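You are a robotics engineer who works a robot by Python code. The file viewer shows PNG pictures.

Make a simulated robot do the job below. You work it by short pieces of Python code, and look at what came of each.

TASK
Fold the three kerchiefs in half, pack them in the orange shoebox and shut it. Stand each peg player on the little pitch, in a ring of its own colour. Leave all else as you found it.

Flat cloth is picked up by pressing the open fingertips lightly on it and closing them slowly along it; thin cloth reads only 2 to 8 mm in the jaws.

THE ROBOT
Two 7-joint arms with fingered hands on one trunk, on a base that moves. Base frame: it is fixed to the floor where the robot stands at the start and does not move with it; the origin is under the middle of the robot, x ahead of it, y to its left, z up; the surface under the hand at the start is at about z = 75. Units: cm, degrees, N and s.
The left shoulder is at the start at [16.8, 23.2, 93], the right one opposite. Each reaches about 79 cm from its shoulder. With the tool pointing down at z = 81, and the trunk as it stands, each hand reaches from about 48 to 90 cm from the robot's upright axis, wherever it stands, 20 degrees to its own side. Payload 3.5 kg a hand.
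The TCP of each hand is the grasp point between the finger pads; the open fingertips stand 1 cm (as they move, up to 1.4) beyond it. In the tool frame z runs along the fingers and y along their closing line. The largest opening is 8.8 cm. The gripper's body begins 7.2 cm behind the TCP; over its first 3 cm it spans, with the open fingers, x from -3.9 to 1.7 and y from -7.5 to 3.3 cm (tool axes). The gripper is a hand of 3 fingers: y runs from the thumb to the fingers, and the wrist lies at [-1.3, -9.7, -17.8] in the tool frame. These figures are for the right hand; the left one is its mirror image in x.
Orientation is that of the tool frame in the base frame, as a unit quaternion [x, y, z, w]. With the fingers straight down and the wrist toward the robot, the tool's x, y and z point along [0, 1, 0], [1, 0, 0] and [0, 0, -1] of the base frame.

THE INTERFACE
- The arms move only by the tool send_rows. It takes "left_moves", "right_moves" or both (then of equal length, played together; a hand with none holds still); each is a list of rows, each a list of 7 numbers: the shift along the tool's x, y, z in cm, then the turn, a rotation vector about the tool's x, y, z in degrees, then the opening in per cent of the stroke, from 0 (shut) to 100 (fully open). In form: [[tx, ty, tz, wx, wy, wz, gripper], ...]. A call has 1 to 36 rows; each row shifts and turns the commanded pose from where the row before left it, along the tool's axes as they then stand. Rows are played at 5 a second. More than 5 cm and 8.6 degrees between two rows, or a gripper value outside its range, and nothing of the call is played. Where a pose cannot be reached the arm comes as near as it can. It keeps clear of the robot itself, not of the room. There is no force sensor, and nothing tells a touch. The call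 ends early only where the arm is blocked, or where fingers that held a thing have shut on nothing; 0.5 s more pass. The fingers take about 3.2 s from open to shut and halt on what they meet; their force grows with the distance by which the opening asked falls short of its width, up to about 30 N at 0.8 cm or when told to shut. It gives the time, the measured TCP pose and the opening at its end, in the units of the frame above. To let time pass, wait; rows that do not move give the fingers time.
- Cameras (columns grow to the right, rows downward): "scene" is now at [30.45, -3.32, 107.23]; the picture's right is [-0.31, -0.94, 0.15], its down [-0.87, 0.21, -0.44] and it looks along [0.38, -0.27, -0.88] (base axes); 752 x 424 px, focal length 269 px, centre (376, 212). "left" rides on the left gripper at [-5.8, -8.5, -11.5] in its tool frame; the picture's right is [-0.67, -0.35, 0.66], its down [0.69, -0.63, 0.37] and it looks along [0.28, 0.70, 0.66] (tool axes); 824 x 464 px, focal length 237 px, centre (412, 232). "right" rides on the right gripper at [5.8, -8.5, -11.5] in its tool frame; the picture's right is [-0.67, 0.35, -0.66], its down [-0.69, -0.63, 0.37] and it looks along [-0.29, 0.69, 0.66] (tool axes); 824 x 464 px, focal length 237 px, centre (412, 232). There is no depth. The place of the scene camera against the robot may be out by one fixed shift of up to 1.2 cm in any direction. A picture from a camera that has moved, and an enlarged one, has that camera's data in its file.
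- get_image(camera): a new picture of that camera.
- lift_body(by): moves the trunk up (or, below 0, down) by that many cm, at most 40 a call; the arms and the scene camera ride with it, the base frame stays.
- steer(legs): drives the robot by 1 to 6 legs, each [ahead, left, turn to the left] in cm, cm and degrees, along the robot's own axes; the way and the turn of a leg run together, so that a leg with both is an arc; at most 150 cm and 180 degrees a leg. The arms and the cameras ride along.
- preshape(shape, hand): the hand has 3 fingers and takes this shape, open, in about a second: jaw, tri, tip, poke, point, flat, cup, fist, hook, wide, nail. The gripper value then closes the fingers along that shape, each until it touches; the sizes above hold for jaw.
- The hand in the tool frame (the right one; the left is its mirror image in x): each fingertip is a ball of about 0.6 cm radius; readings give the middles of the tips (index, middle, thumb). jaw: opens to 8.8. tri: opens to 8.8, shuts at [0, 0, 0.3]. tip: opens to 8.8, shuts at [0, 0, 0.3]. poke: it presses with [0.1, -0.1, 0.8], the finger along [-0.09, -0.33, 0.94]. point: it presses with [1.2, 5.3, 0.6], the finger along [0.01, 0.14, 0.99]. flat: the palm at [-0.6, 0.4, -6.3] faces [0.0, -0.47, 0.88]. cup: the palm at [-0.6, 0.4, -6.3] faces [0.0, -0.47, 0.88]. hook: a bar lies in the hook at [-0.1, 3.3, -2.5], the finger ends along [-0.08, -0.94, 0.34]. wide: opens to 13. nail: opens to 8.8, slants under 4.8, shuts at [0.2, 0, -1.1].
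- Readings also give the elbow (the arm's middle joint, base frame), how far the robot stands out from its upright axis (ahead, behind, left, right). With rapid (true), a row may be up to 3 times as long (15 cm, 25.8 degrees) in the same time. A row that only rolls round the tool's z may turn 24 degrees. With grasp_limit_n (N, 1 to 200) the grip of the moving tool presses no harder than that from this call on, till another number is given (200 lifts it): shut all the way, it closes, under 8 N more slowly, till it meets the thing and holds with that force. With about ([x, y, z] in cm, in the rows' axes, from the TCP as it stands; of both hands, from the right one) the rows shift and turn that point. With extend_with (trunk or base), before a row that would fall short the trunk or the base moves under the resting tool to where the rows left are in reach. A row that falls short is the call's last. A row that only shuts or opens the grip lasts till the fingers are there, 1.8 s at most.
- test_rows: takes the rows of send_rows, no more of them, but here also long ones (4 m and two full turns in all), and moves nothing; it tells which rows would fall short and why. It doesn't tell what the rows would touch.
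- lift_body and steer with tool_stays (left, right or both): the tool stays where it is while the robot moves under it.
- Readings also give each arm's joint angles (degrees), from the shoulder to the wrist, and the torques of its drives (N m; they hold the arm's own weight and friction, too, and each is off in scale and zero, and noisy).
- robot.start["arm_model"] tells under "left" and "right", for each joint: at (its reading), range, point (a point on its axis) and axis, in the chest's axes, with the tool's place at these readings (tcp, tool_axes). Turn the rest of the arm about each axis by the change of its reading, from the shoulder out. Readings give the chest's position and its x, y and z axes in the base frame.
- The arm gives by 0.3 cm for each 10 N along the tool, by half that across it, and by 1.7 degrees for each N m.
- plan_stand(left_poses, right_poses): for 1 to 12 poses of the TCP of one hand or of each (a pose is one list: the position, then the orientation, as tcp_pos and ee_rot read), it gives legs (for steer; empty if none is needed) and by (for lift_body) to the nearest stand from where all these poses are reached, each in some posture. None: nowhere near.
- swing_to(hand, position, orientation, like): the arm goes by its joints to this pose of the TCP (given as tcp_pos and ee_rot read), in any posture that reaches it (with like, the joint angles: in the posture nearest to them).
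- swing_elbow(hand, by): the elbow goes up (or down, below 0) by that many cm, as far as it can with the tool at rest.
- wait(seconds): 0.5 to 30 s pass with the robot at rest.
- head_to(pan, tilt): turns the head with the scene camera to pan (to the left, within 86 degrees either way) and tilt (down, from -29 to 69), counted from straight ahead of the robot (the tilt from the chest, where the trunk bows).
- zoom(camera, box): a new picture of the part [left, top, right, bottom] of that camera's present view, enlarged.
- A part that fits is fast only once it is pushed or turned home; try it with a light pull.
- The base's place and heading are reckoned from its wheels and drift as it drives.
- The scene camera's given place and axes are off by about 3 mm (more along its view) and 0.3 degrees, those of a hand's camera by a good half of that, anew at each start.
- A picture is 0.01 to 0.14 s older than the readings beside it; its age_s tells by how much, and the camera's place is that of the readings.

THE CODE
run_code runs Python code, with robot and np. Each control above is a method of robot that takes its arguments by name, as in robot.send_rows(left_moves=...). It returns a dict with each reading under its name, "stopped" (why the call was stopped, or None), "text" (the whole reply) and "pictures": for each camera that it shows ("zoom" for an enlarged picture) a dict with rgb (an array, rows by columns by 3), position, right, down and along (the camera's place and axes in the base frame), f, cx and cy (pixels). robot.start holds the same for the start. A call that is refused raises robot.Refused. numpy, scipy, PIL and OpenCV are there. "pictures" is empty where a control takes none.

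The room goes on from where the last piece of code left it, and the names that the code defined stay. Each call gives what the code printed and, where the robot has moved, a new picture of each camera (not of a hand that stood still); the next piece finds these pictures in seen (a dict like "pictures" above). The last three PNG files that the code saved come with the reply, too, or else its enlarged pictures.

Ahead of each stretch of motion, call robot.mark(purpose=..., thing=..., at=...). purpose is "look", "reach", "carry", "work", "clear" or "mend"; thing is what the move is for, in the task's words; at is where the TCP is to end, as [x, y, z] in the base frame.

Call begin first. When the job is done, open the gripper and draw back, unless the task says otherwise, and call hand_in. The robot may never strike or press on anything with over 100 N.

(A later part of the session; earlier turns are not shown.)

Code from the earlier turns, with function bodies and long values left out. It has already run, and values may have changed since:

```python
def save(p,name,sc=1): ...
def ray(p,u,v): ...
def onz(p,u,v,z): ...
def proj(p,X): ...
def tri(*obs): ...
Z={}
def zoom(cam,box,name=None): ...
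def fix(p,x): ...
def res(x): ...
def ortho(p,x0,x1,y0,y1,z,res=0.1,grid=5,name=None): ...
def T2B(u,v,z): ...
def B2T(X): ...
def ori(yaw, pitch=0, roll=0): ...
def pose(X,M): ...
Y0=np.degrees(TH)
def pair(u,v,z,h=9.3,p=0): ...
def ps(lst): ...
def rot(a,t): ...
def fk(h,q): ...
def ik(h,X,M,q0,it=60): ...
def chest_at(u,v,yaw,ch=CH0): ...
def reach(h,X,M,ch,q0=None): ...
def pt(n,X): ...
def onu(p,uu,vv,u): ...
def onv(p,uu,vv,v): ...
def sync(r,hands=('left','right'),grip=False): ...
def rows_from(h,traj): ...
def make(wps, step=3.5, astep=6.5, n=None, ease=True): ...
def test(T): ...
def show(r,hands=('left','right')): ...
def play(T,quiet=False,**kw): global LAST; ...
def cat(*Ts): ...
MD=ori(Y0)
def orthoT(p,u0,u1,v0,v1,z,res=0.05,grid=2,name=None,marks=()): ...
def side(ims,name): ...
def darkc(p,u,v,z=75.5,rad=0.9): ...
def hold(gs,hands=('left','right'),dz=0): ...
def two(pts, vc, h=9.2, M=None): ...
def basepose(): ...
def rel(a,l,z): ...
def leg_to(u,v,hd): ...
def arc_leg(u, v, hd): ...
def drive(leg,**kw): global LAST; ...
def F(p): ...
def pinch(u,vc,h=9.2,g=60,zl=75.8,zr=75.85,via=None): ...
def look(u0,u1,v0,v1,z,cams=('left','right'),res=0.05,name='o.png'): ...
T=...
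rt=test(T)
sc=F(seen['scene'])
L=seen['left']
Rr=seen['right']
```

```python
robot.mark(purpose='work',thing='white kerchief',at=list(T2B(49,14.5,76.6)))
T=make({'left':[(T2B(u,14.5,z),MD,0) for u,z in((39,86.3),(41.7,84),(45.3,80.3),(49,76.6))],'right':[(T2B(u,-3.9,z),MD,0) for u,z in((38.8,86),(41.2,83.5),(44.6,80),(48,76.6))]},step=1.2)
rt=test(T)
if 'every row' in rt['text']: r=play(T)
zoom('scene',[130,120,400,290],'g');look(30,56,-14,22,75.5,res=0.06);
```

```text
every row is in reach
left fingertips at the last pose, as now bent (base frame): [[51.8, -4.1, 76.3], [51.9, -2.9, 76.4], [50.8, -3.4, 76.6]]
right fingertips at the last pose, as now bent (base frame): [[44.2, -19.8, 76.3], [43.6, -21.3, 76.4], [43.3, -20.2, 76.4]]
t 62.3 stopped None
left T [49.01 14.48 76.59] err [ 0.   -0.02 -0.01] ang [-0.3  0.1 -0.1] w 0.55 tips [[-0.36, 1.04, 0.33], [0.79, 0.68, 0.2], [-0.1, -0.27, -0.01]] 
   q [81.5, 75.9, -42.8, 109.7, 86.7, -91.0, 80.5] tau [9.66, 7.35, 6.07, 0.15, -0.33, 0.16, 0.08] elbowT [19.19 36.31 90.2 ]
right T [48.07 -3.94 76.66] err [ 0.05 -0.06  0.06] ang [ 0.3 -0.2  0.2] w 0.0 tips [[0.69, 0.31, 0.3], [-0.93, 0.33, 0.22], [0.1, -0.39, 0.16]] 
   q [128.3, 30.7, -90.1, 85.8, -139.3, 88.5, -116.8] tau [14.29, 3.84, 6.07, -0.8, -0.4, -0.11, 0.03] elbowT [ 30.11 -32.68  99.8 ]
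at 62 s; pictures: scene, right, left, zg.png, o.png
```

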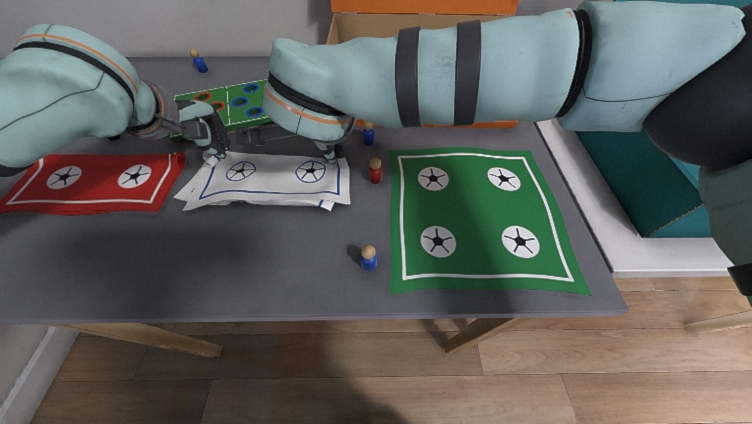

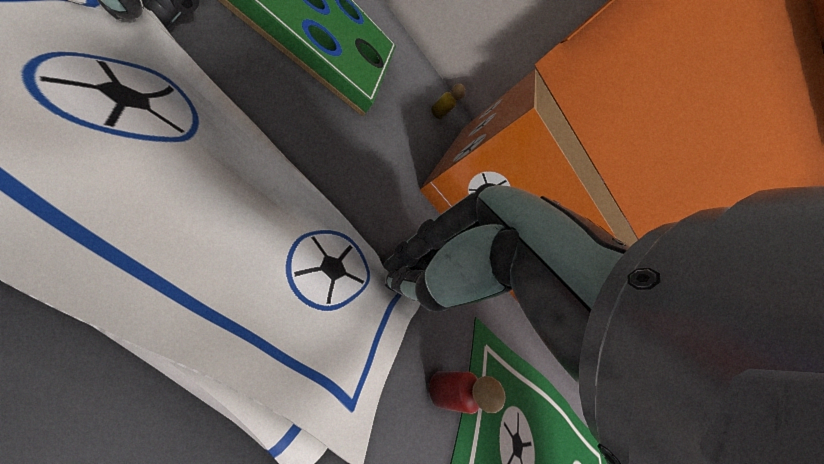

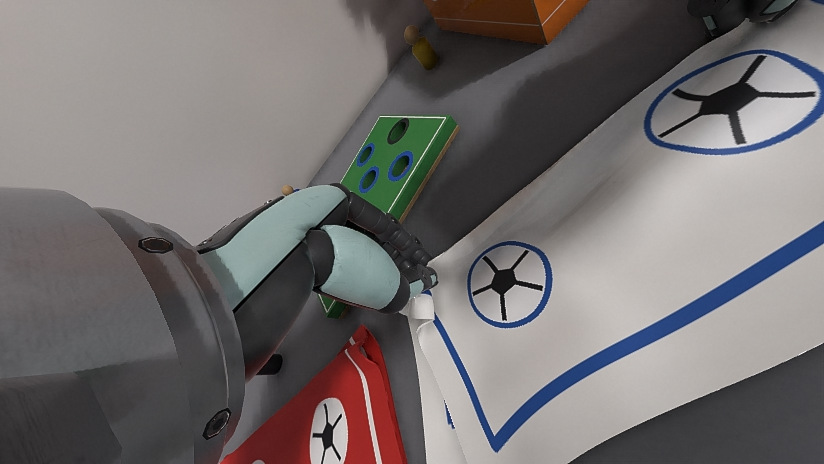

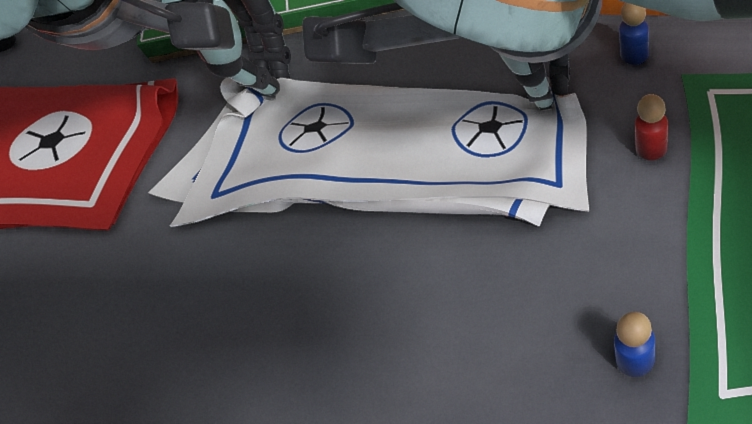

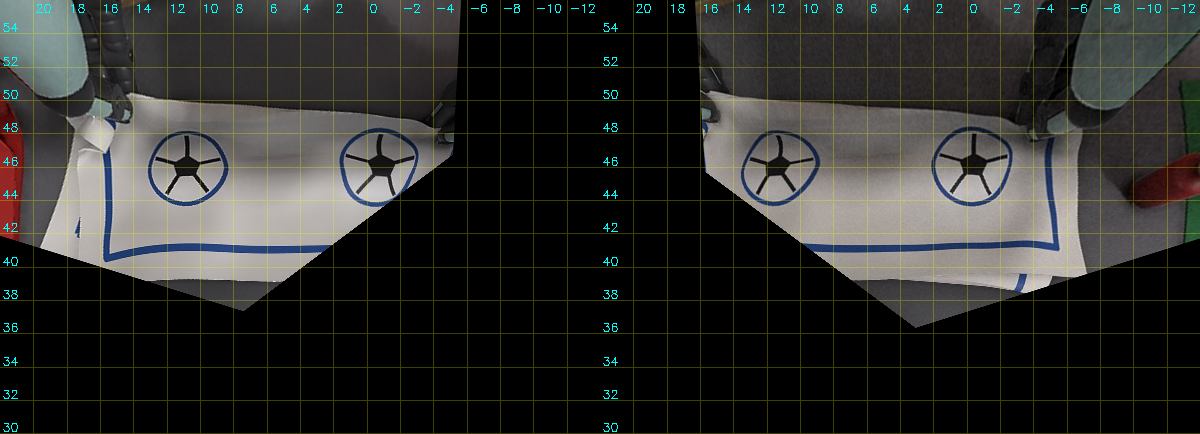

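```python
robot.mark(purpose='mend',thing='white kerchief',at=list(T2B(41,14.3,92)))
T=make({'left':[(T2B(u,14.3,z),MD,0) for u,z in((45,82),(41,92))],'right':[(T2B(u,-4.1,z),MD,0) for u,z in((44.5,82),(41,92))]},step=1.5)
rt=test(T)
if 'every row' in rt['text']: r=play(T)
zoom('scene',[80,70,400,270],'g');zoom('right',[200,170,510,440],'gr');
```

```text
every row is in reach
left fingertips at the last pose, as now bent (base frame): [[44.2, -1.5, 91.7], [44.4, -0.3, 91.8], [43.2, -0.8, 92.0]]
right fingertips at the last pose, as now bent (base frame): [[37.5, -17.6, 91.7], [37.0, -19.1, 91.8], [36.6, -18.0, 91.8]]
t 66.1 stopped None
left T [41.04 14.4  91.95] err [ 0.08  0.08 -0.05] ang [-0.3  0.1 -0.1] w 0.55 tips [[-0.36, 1.04, 0.33], [0.79, 0.68, 0.2], [-0.1, -0.27, -0.01]] 
   q [101.5, 88.1, -39.9, 118.5, 117.8, -110.9, 91.8] tau [8.24, 4.26, 5.4, -1.58, -0.29, 0.08, 0.11] elbowT [16.14 37.64 98.8 ]
right T [41.03 -4.21 92.04] err [-0.01 -0.11  0.04] ang [ 0.1 -0.2  0.1] w 0.0 tips [[0.69, 0.31, 0.3], [-0.93, 0.33, 0.22], [0.1, -0.39, 0.16]] 
   q [145.8, 37.3, -84.0, 93.3, -128.4, 103.5, -124.4] tau [12.97, 4.25, 5.6, -1.99, -0.34, -0.12, -0.03] elbowT [ 26.17 -34.14 109.6 ]
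at 66 s; pictures: scene, right, left, zg.png, zgr.png
```

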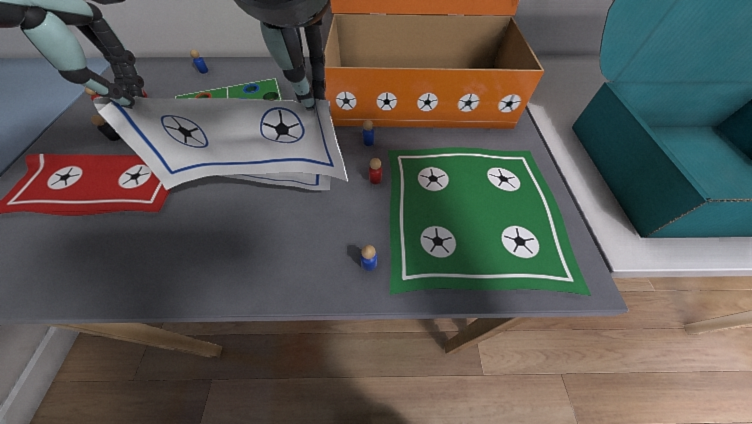

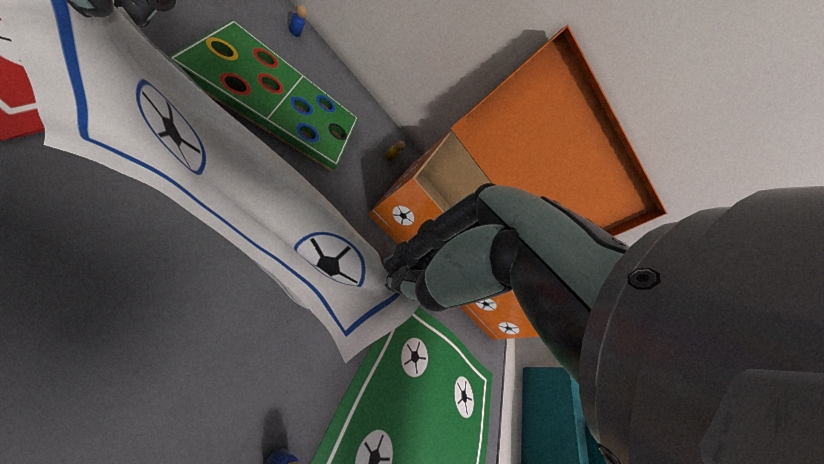

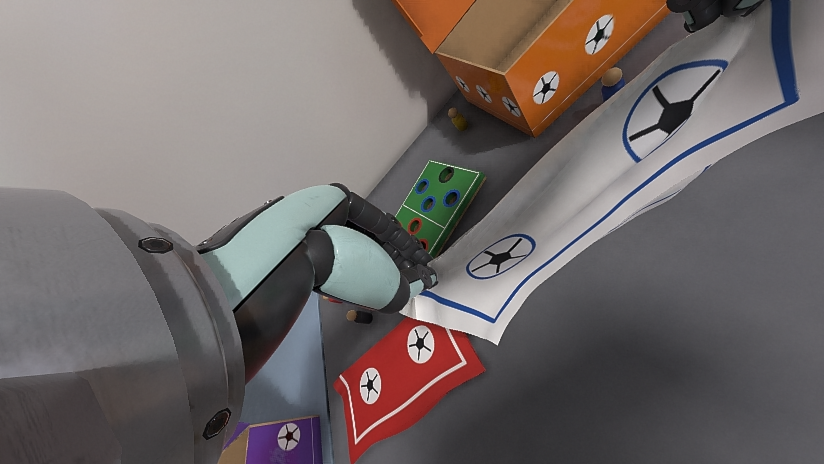

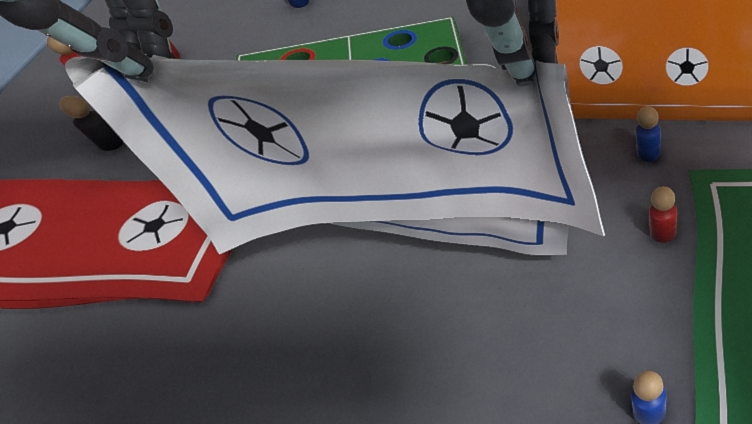

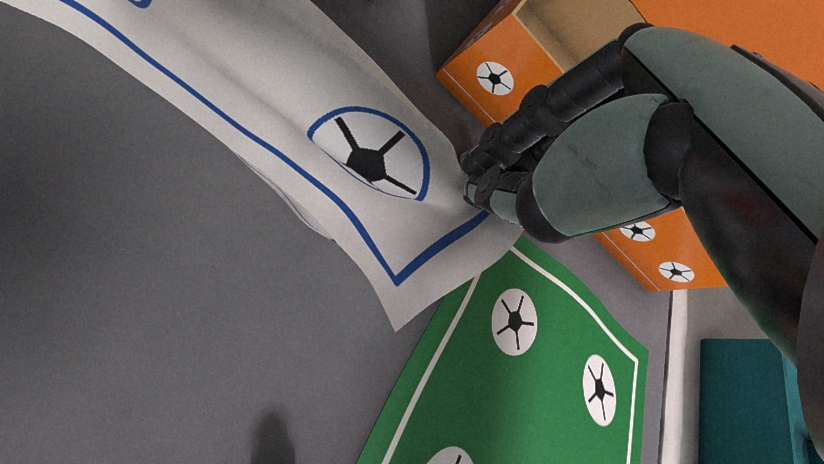

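```python
g=F(Z['g']);L=seen['left'];Rr=seen['right']
pt('nearR',tri((g,604,235),(Z['gr'],395,331)))
pt('nearL',tri((g,220,254),(L,498,345),(Rr,44,145)))
for u in (39,40,41,42): print(u,'farR',B2T(onu(g,567,254,u)),'far mid',B2T(onu(g,335,226,u)),'near mid',B2T(onu(g,400,221,u)))
pt('far edge',tri((g,530,253),(Z['gr'],328,238)))
```

```text
nearR [37.43 -7.67 83.27] [0.13, 0.13]
nearL [38.22 16.5  80.65] [0.16, 0.06, 0.21]
39 farR [39.   -4.98 79.67] far mid [39.    8.62 82.36] near mid [39.    4.53 82.82]
40 farR [40.   -4.71 78.4 ] far mid [40.    9.49 81.2 ] near mid [40.    5.22 81.68]
41 farR [41.   -4.44 77.13] far mid [41.   10.36 80.05] near mid [41.    5.91 80.55]
42 farR [42.   -4.17 75.86] far mid [42.   11.23 78.9 ] near mid [42.    6.6  79.42]
far edge [39.79 -2.71 79.28] [0.42, 0.42]
at 66 s; pictures: none, as the robot has not moved
```

```python
robot.mark(purpose='mend',thing='white kerchief',at=list(T2B(37,14.3,76.7)))
T=make({'left':[(T2B(u,14.3,z),MD,0) for u,z in((49,90.5),(51.5,88.2),(50,86.3),(45.5,84.5),(41,80.6),(37,76.7))],'right':[(T2B(u,-4.1,z),MD,0) for u,z in((49,90.5),(51.5,87.5),(50,84.6),(45.5,82.6),(41,79.5),(37,76.7))]},step=1.3)
rt=test(T)
if 'every row' in rt['text']: r=play(T)
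zoom('scene',[130,120,400,290],'g');look(30,56,-14,22,75.6,res=0.06);
```

```text
every row is in reach
left fingertips at the last pose, as now bent (base frame): [[40.5, -0.2, 76.4], [40.6, 1.0, 76.5], [39.5, 0.5, 76.7]]
right fingertips at the last pose, as now bent (base frame): [[33.8, -16.2, 76.4], [33.2, -17.7, 76.5], [32.9, -16.5, 76.5]]
t 72.2 stopped None
left T [37.   14.3  76.69] err [-0.    0.   -0.01] ang [-0.3  0.1 -0.1] w 0.55 tips [[-0.36, 1.04, 0.33], [0.79, 0.68, 0.2], [-0.1, -0.27, -0.01]] 
   q [72.9, 93.3, -38.5, 137.2, 89.0, -89.0, 96.5] tau [7.2, 6.63, 5.09, -0.38, -0.22, 0.02, 0.15] elbowT [12.17 40.33 94.7 ]
right T [37.02 -4.26 76.71] err [-0.04 -0.16  0.01] ang [ 0.3 -0.2  0.2] w 0.0 tips [[0.69, 0.23, 0.3], [-0.85, 0.3, 0.14], [0.1, -0.39, 0.16]] 
   q [132.7, 33.1, -90.5, 109.7, -143.6, 99.8, -101.6] tau [12.8, 3.72, 5.91, -0.65, -0.15, 0.01, -0.01] elbowT [ 29.4  -33.37 102.4 ]
at 72 s; pictures: scene, right, left, zg.png, o.png
```

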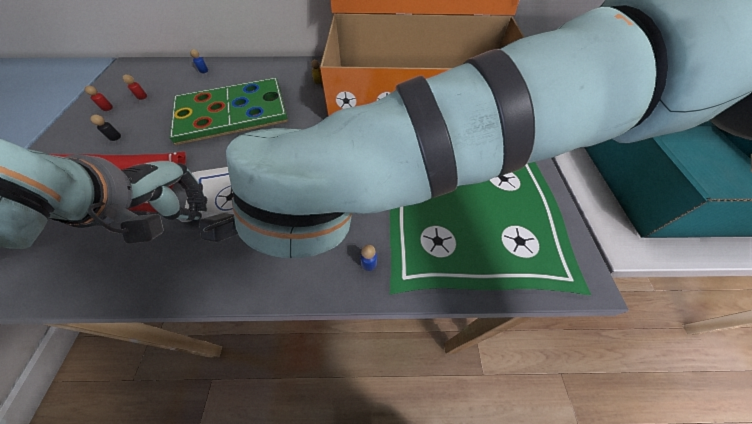

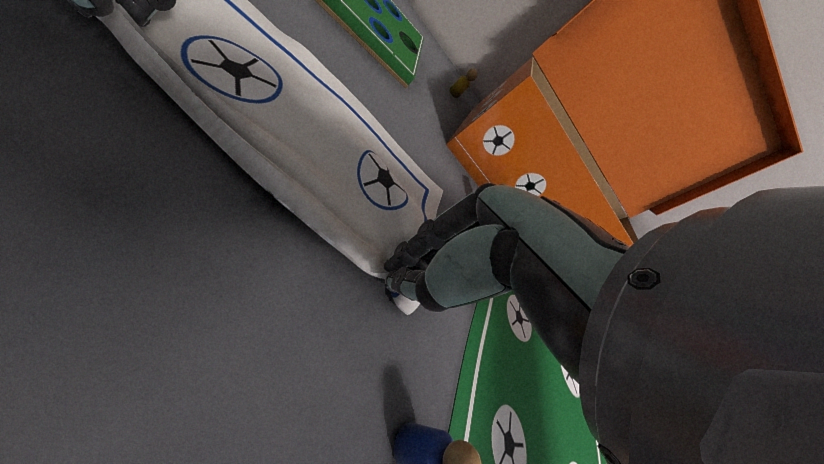

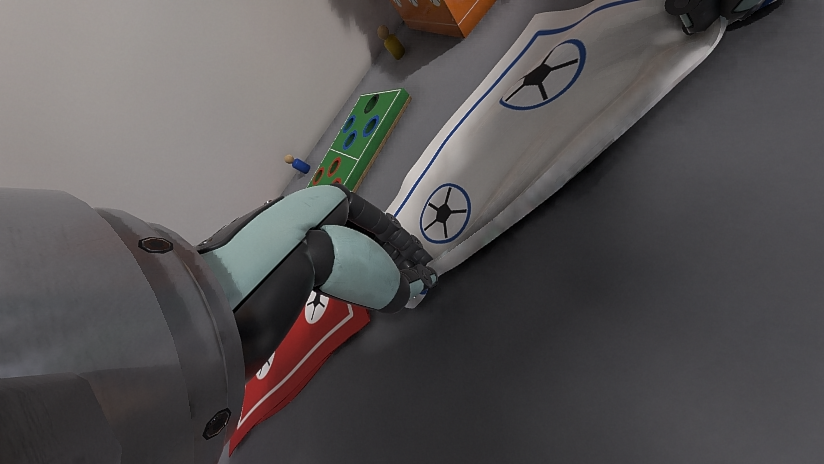

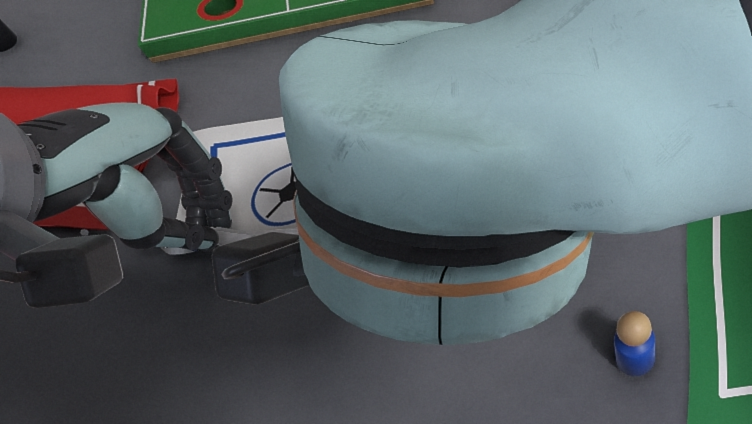

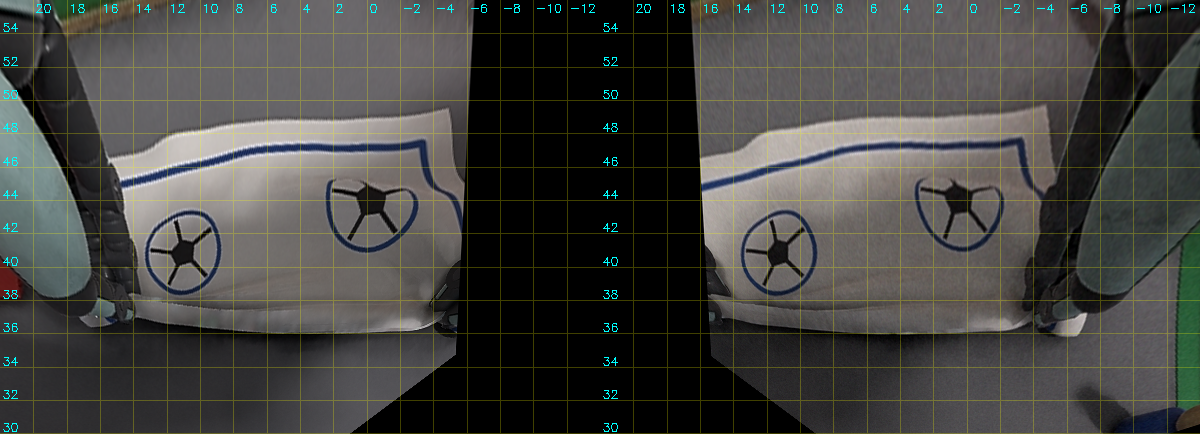

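```python
robot.mark(purpose='mend',thing='white kerchief',at=list(T2B(37.6,-4.1,78.2)))
T=make({'right':[(T2B(36.7,-4.1,76.9),MD,18),(T2B(37.0,-4.1,78.2),MD,34),(T2B(37.6,-4.1,78.2),MD,46)]},step=0.8)
r=play(T)
look(30,56,-14,22,75.8,res=0.06);zoom('right',[280,150,520,380],'gr');
```

```text
t 74.5 stopped None
right T [37.6  -4.16 78.17] err [-0.02 -0.06 -0.03] ang [ 0.3 -0.2  0.1] w 3.92 tips [[0.5, 2.61, 0.39], [-1.08, 2.64, 0.33], [-0.06, -2.71, 0.25]] 
   q [134.0, 33.7, -89.7, 108.3, -141.6, 99.7, -103.6] tau [13.28, 4.09, 6.22, -0.92, -0.31, 0.01, -0.01] elbowT [ 29.16 -33.57 103.2 ]
at 74 s; pictures: scene, right, o.png, zgr.png
```

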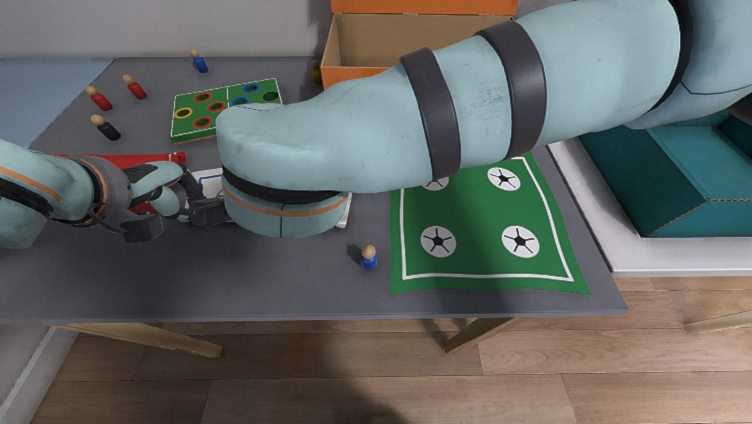

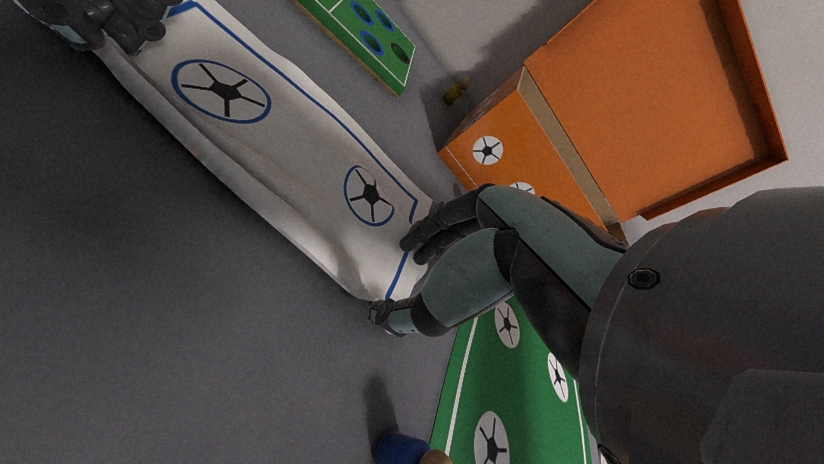

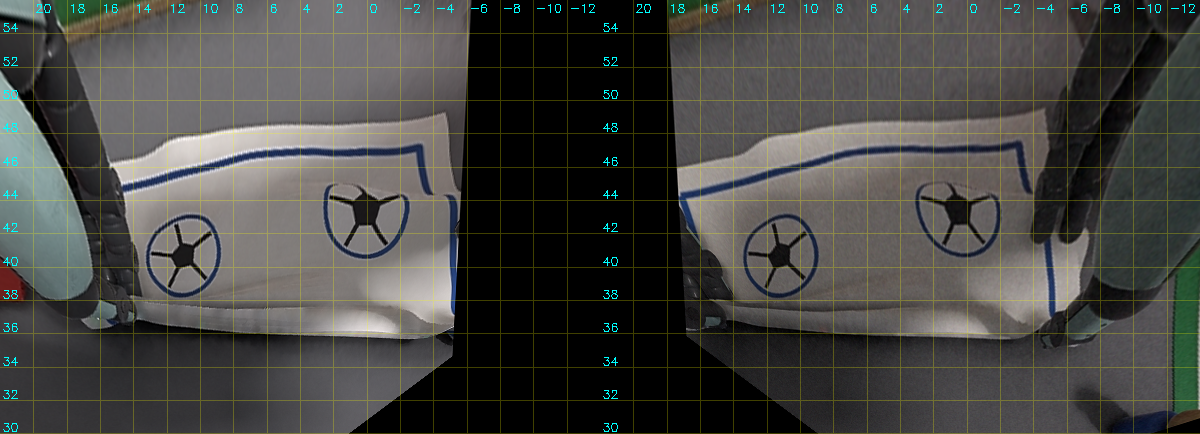

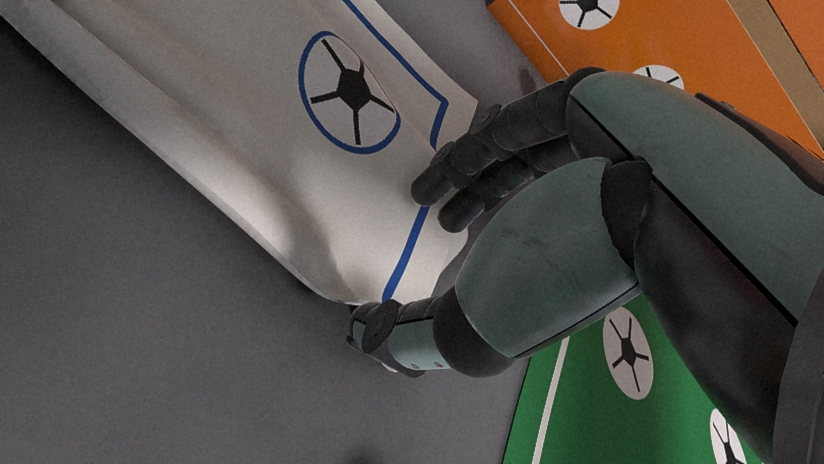

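```python
robot.mark(purpose='mend',thing='white kerchief',at=list(T2B(35.6,-4.0,76.0)))
T=make({'right':[(T2B(37.1,-4.0,75.9),MD,45)]},step=0.8)
r=play(T)
gs=list(range(40,-1,-5))
T={'right':[(T2B(37.1-1.6*(45-g)/45,-4.0,75.9),MD,g) for g in gs+[0]]}
r=play(T,grasp_limit_n=200)
look(30,56,-14,22,75.8,res=0.06);zoom('right',[280,150,520,380],'gr');
```

```text
t 75.9 stopped None
right T [37.14 -4.14 76.19] err [-0.01 -0.15  0.29] ang [ 0.1 -0.6  0.1] w 4.03 tips [[0.5, 2.61, 0.39], [-1.08, 2.64, 0.33], [-0.06, -2.71, 0.25]] 
   q [132.4, 32.5, -91.4, 109.4, -144.2, 99.1, -100.6] tau [10.5, 2.21, 4.13, 0.4, 0.51, 0.06, -0.01] elbowT [ 29.52 -33.11 102.2 ]
t 78.4 stopped None
right T [35.63 -4.09 76.19] err [ 0.09 -0.13  0.29] ang [ 0.2 -0.9  0.1] w 1.27 tips [[0.51, 1.88, 0.46], [-0.96, 2.54, 0.35], [0.06, -0.36, 0.31]] 
   q [133.3, 32.1, -91.4, 112.1, -144.6, 100.6, -98.3] tau [9.04, 0.59, 3.88, 1.02, 1.12, 0.21, -0.14] elbowT [ 29.41 -32.82 102.6 ]
at 79 s; pictures: scene, right, o.png, zgr.png
```

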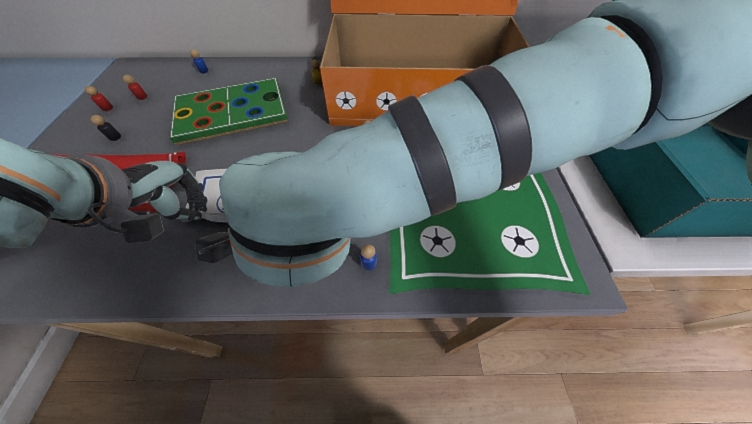

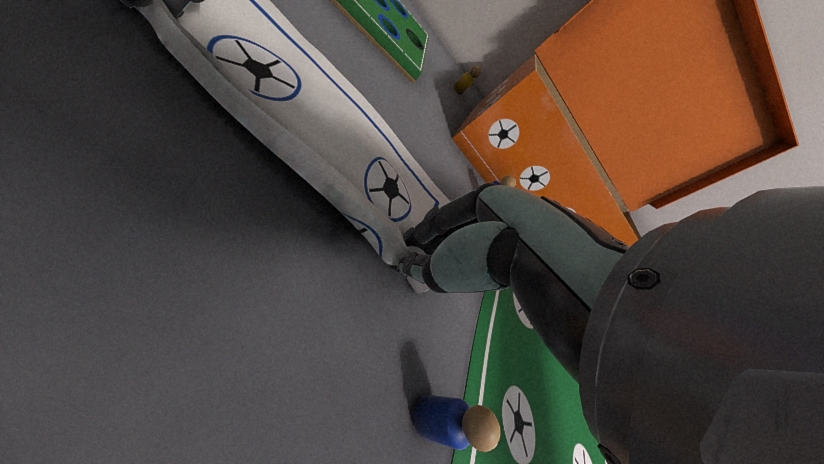

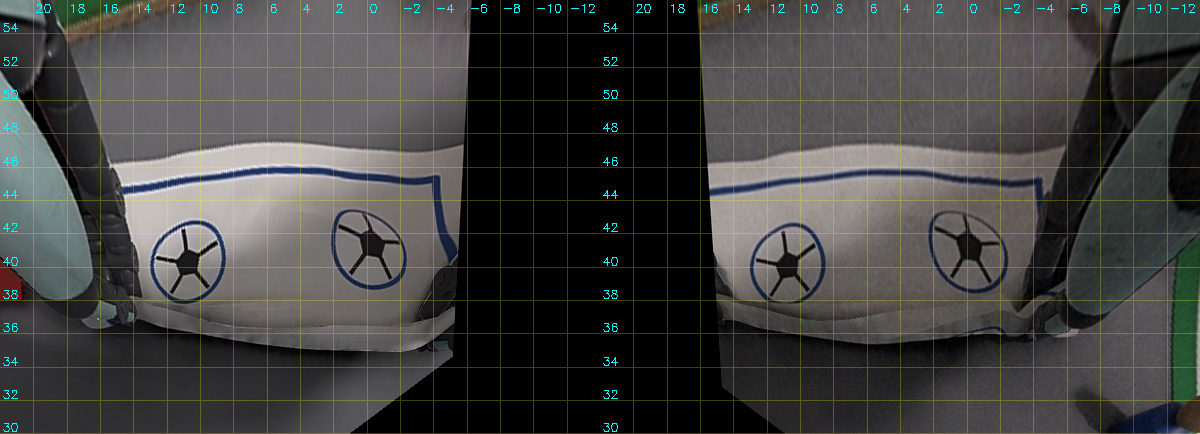

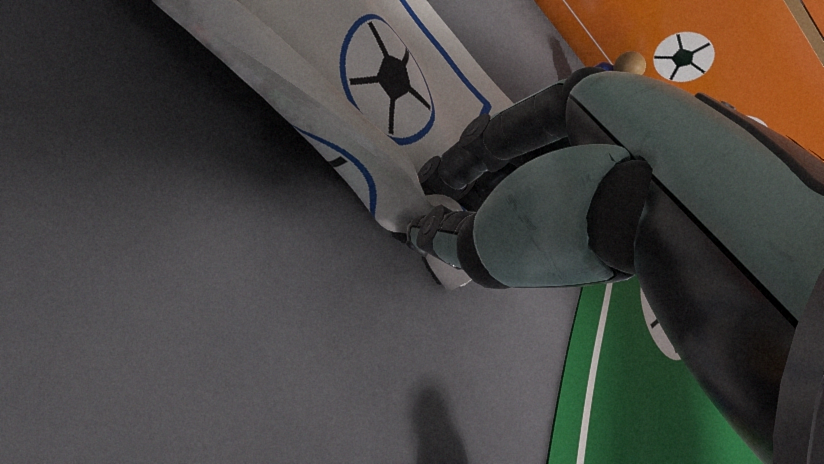

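```python
T={'right':[(T2B(35.5,-4.0,z),MD,0) for z in (76.0,76.1,76.15,76.15,76.15,76.15,76.15,76.15)]}
r=play(T)
look(30,56,-14,22,75.8,res=0.06);zoom('right',[280,150,520,380],'gr');
```

```text
t 81.0 stopped None
right T [35.52 -4.13 76.2 ] err [-0.03 -0.13  0.05] ang [ 0.3 -0.2  0.2] w 0.78 tips [[0.57, 1.45, 0.27], [-0.89, 1.68, 0.05], [0.02, 0.98, -0.15]] 
   q [133.3, 32.3, -91.2, 112.0, -144.0, 100.6, -98.7] tau [12.17, 3.65, 5.67, -0.82, -0.19, 0.06, -0.02] elbowT [ 29.32 -32.87 102.6 ]
at 81 s; pictures: scene, o.png, zgr.png
```

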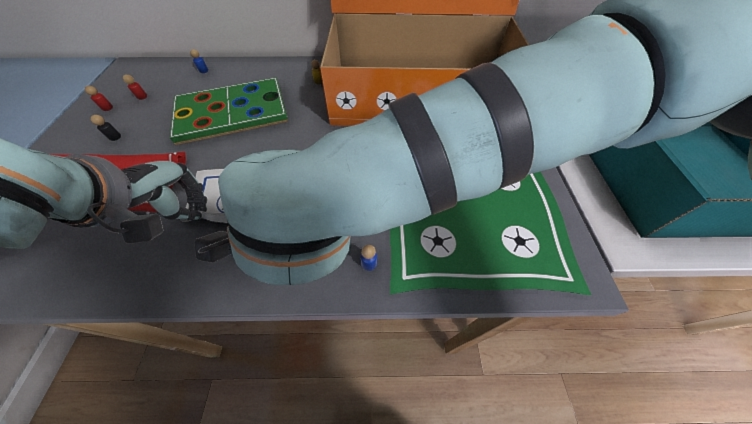

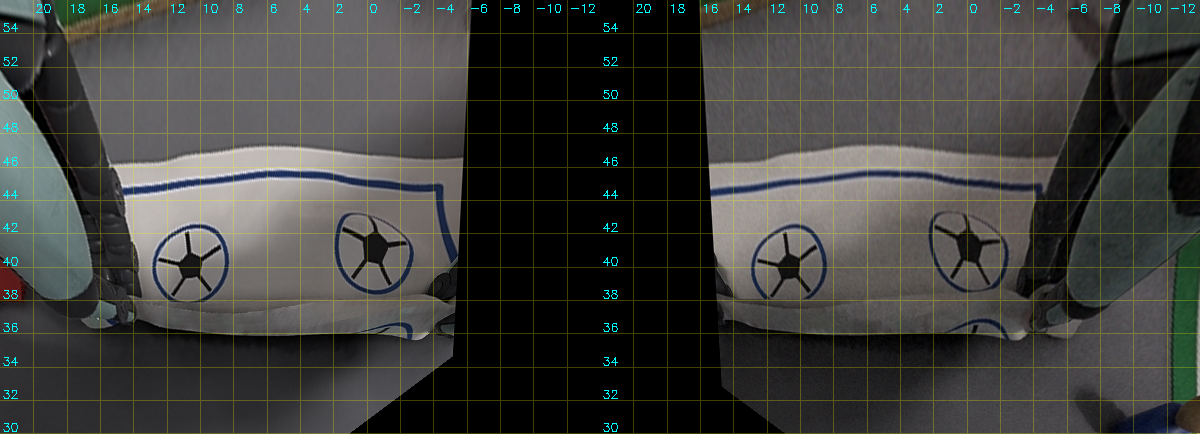

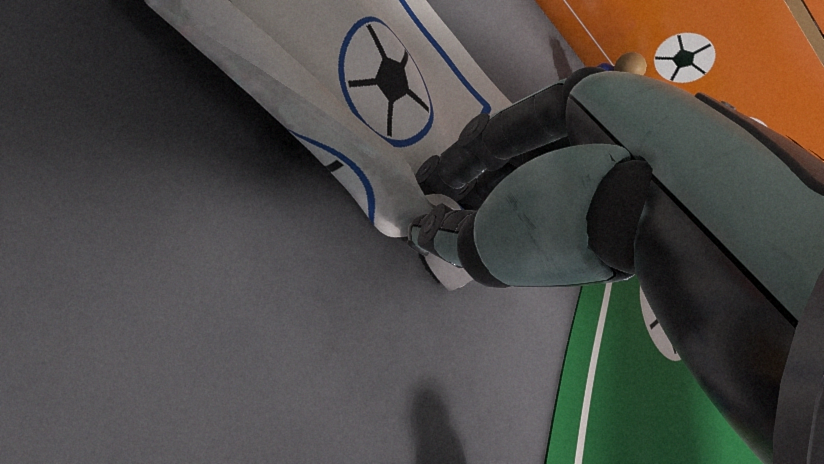

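```python
robot.mark(purpose='work',thing='white kerchief',at=list(T2B(38,14.3,90)))
T=make({'left':[(T2B(u,14.3,z),MD,0) for u,z in((37.5,80),(38,90))],'right':[(T2B(u,-4.1,z),MD,0) for u,z in((36.5,80),(37.2,90))]},step=1.4)
rt=test(T)
if 'every row' in rt['text']: r=play(T)
zoom('scene',[80,90,400,290],'g');zoom('right',[200,170,510,440],'gr');
```

```text
every row is in reach
left fingertips at the last pose, as now bent (base frame): [[41.4, -0.5, 89.7], [41.6, 0.8, 89.8], [40.4, 0.2, 90.0]]
right fingertips at the last pose, as now bent (base frame): [[35.0, -16.7, 89.7], [34.7, -18.3, 89.9], [34.2, -17.2, 90.1]]
t 83.9 stopped None
left T [37.94 14.44 89.99] err [-0.01  0.15 -0.01] ang [-0.3  0.1 -0.1] w 0.55 tips [[-0.36, 1.04, 0.33], [0.79, 0.68, 0.2], [-0.1, -0.27, -0.01]] 
   q [95.5, 92.9, -35.4, 126.7, 117.9, -108.0, 94.5] tau [6.93, 5.38, 5.19, -1.97, -0.4, 0.15, 0.05] elbowT [13.86 38.92 98.6 ]
right T [37.14 -4.28 90.  ] err [-0.12 -0.15  0.  ] ang [ 0.3 -0.2  0.1] w 0.78 tips [[0.57, 1.45, 0.27], [-0.89, 1.68, 0.05], [-0.14, 0.88, -0.1]] 
   q [146.1, 38.1, -83.8, 102.7, -129.3, 105.2, -116.6] tau [11.82, 4.1, 5.67, -2.16, -0.41, -0.07, -0.01] elbowT [ 26.09 -34.49 109.7 ]
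at 85 s; pictures: scene, right, left, zg.png, zgr.png
```

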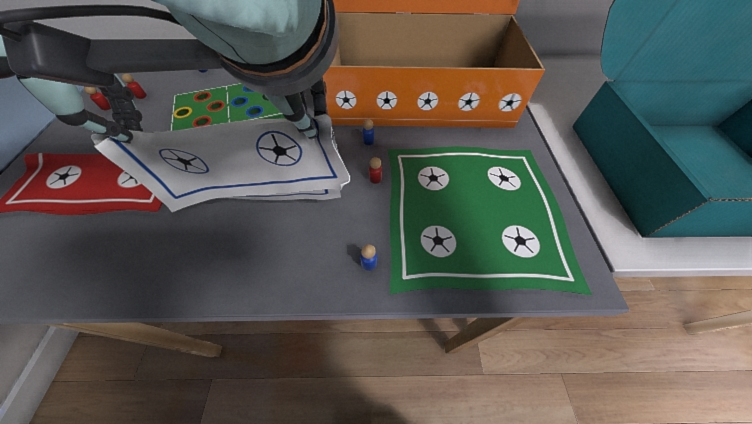

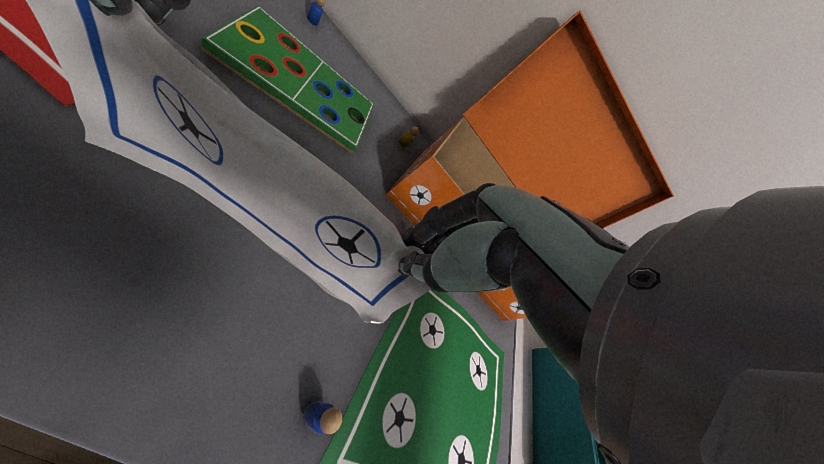

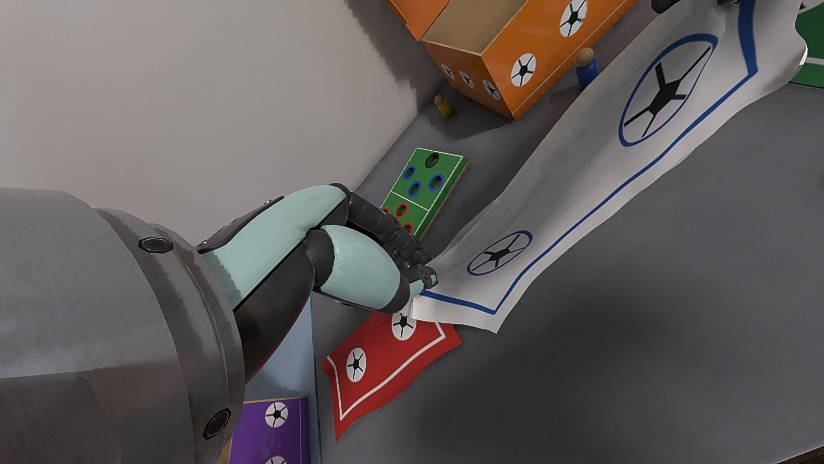

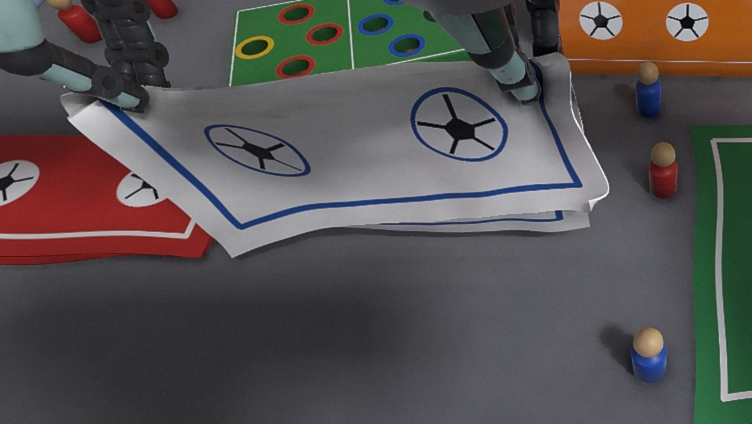

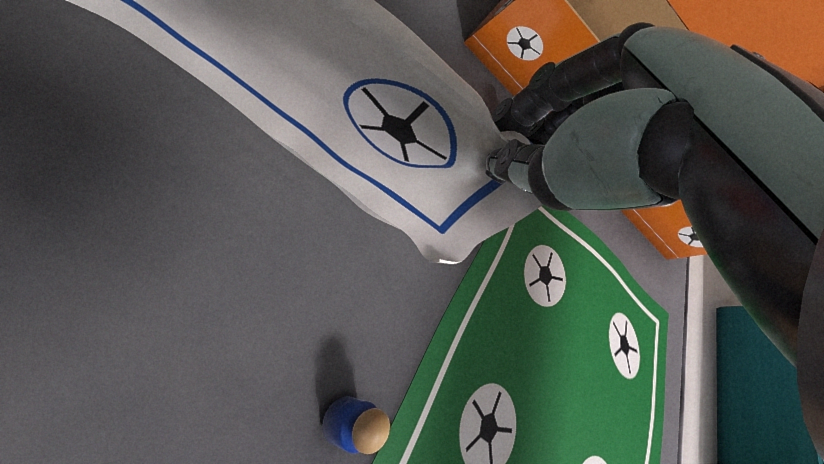

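```python
g=F(Z['g']);L=seen['left'];Rr=seen['right']
pt('nearR blue',tri((g,581,186),(Z['gr'],442,232),(L,755,71)))
pt('nearL blue',tri((g,242,227),(L,495,313),(Rr,116,134)))
pt('nearR ball',tri((g,460,129),(Z['gr'],400,128),(L,668,92)))
for u in (36,37,38,39): print(u,'farR blue',B2T(onu(g,561,219,u)),'corner',B2T(onu(g,589,226,u)))
zoom('scene',[280,110,380,215],'g2');zoom('left',[724,0,824,120],'gl');
```

```text
nearR blue [37.57 -6.42 83.74] [0.08, 0.2, 0.15]
nearL blue [36.79 14.48 80.76] [0.23, 0.06, 0.28]
nearR ball [37.36 -0.9  88.37] [0.16, 0.29, 0.19]
36 farR blue [36.   -5.35 82.66] corner [36.   -6.87 82.  ]
37 farR blue [37.   -5.06 81.35] corner [37.   -6.65 80.65]
38 farR blue [38.   -4.77 80.04] corner [38.   -6.44 79.31]
39 farR blue [39.   -4.47 78.73] corner [39.   -6.22 77.97]
at 85 s; pictures: zg2.png, zgl.png
```

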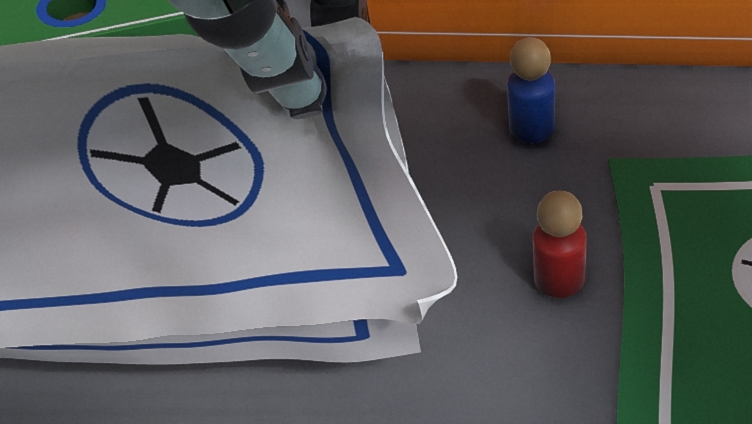

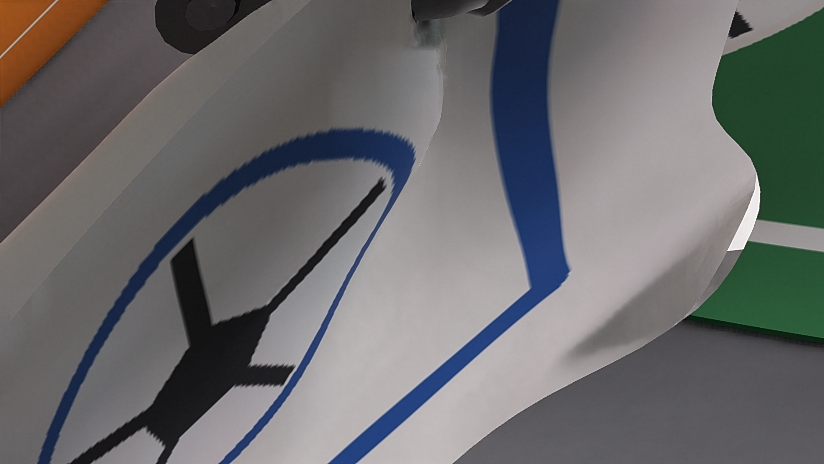

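```python
robot.mark(purpose='work',thing='white kerchief',at=list(T2B(50,14.3,76.7)))
T=make({'left':[(T2B(u,14.3,z),MD,0) for u,z in((36,88.3),(38,86.6),(42.5,84.6),(46.5,81),(50,76.7))],'right':[(T2B(u,-4.1,z),MD,0) for u,z in((35.2,88.6),(37,86.9),(41.5,84.2),(45.7,81.6),(48.8,76.7))]},step=1.2)
rt=test(T)
if 'every row' in rt['text']: r=play(T)
zoom('scene',[130,120,400,290],'g');look(30,56,-14,22,75.6,res=0.06);
```

```text
every row is in reach
left fingertips at the last pose, as now bent (base frame): [[52.7, -4.7, 76.4], [52.8, -3.4, 76.5], [51.6, -4.0, 76.7]]
right fingertips at the last pose, as now bent (base frame): [[45.8, -20.7, 76.5], [45.6, -22.3, 76.6], [45.1, -21.3, 76.8]]
t 89.1 stopped None
left T [49.97 14.39 76.67] err [ 0.    0.09 -0.03] ang [-0.3  0.1 -0.1] w 0.55 tips [[-0.36, 1.04, 0.33], [0.79, 0.68, 0.2], [-0.1, -0.27, -0.01]] 
   q [81.6, 73.9, -41.5, 107.4, 86.8, -92.4, 79.3] tau [10.04, 7.17, 6.53, 0.51, -0.32, 0.19, 0.07] elbowT [19.94 35.74 89.5 ]
right T [48.78 -4.25 76.76] err [-0.07 -0.13  0.06] ang [ 0.1 -0.2  0.2] w 0.78 tips [[0.57, 1.45, 0.27], [-0.89, 1.68, 0.05], [-0.14, 0.88, -0.1]] 
   q [128.8, 31.0, -90.6, 84.7, -138.1, 87.5, -117.6] tau [14.73, 3.95, 5.91, -0.68, -0.34, -0.09, 0.03] elbowT [ 30.14 -32.78  99.9 ]
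at 89 s; pictures: scene, right, left, zg.png, o.png
```

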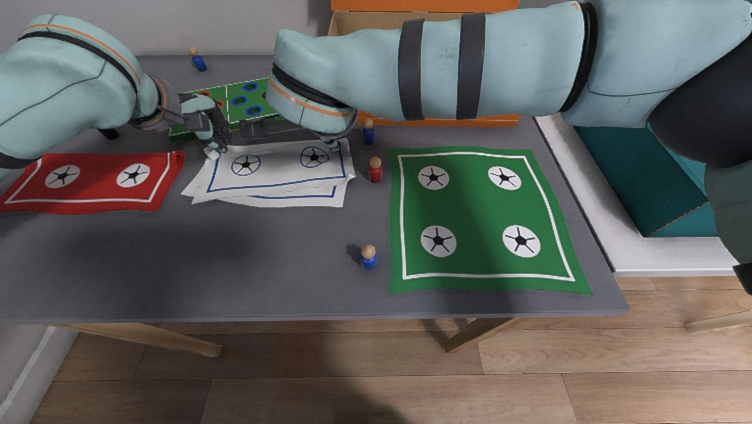

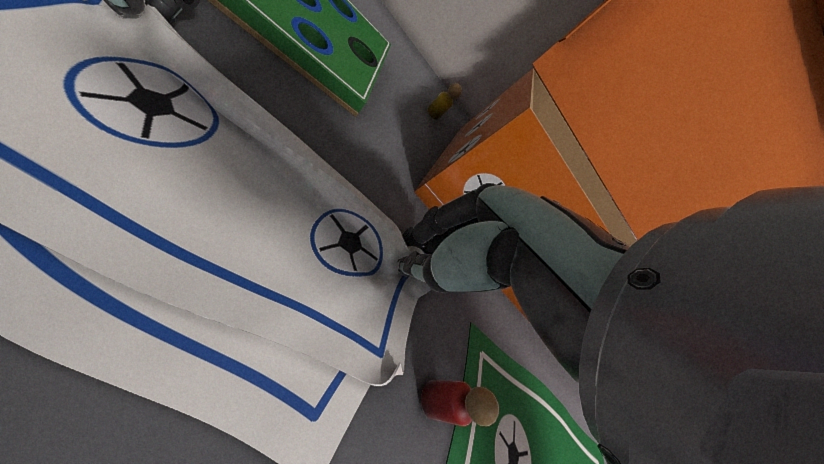

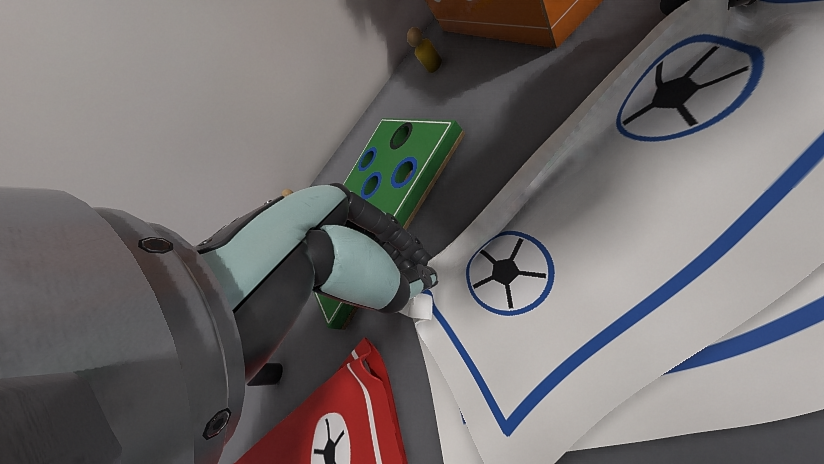

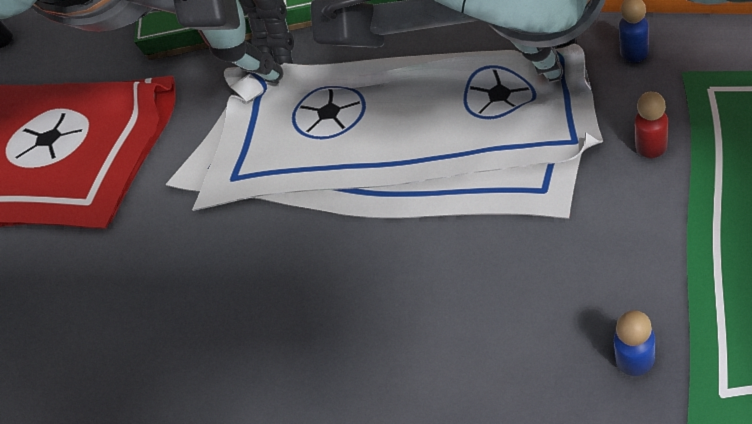

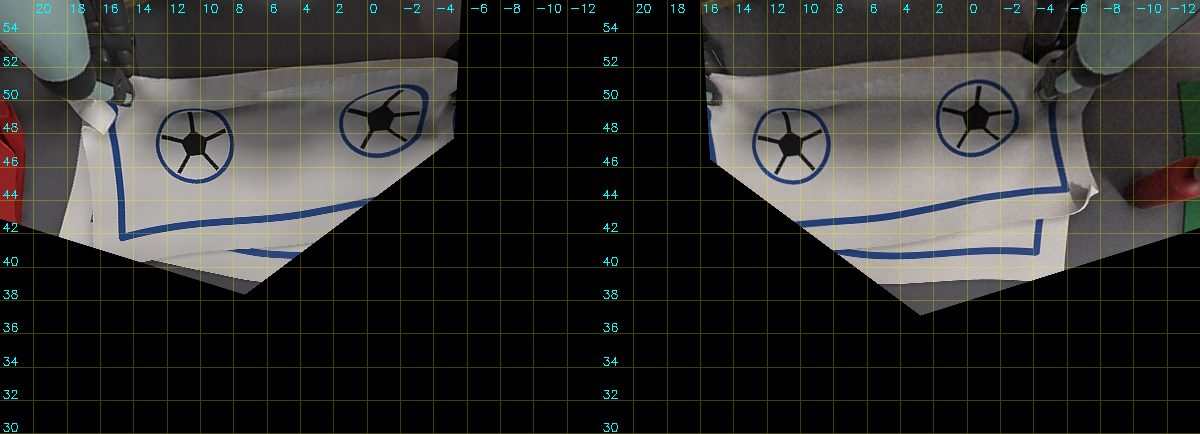

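```python
robot.mark(purpose='mend',thing='white kerchief',at=list(T2B(43.6,-6.6,78.6)))
T=cat(make({'right':[(T2B(50.3,-4.1,76.8),MD,26)]},n=5,ease=False),make({'right':[(T2B(50.3,-4.3,79),MD,32),(T2B(47,-5.5,79.5),MD,32),(T2B(43.6,-6.6,78.6),MD,32)]},step=1.5))
r=play(T)
look(34,56,-14,22,75.5,res=0.05,cams=('right',));zoom('right',[280,170,520,380],'gr');zoom('scene',[150,120,400,260],'g');
```

```text
t 92.8 stopped None
right T [43.58 -6.69 78.66] err [-0.05 -0.07  0.06] ang [ 0.2 -0.3  0.2] w 2.73 tips [[0.49, 1.97, 0.44], [-1.0, 2.08, 0.44], [-0.01, -2.01, 0.21]] 
   q [131.6, 38.3, -90.0, 101.2, -139.9, 93.6, -111.8] tau [13.33, 3.59, 6.2, -1.48, -0.29, -0.02, -0.06] elbowT [ 29.46 -36.12 102.3 ]
at 93 s; pictures: scene, right, o.png, zgr.png, zg.png
```

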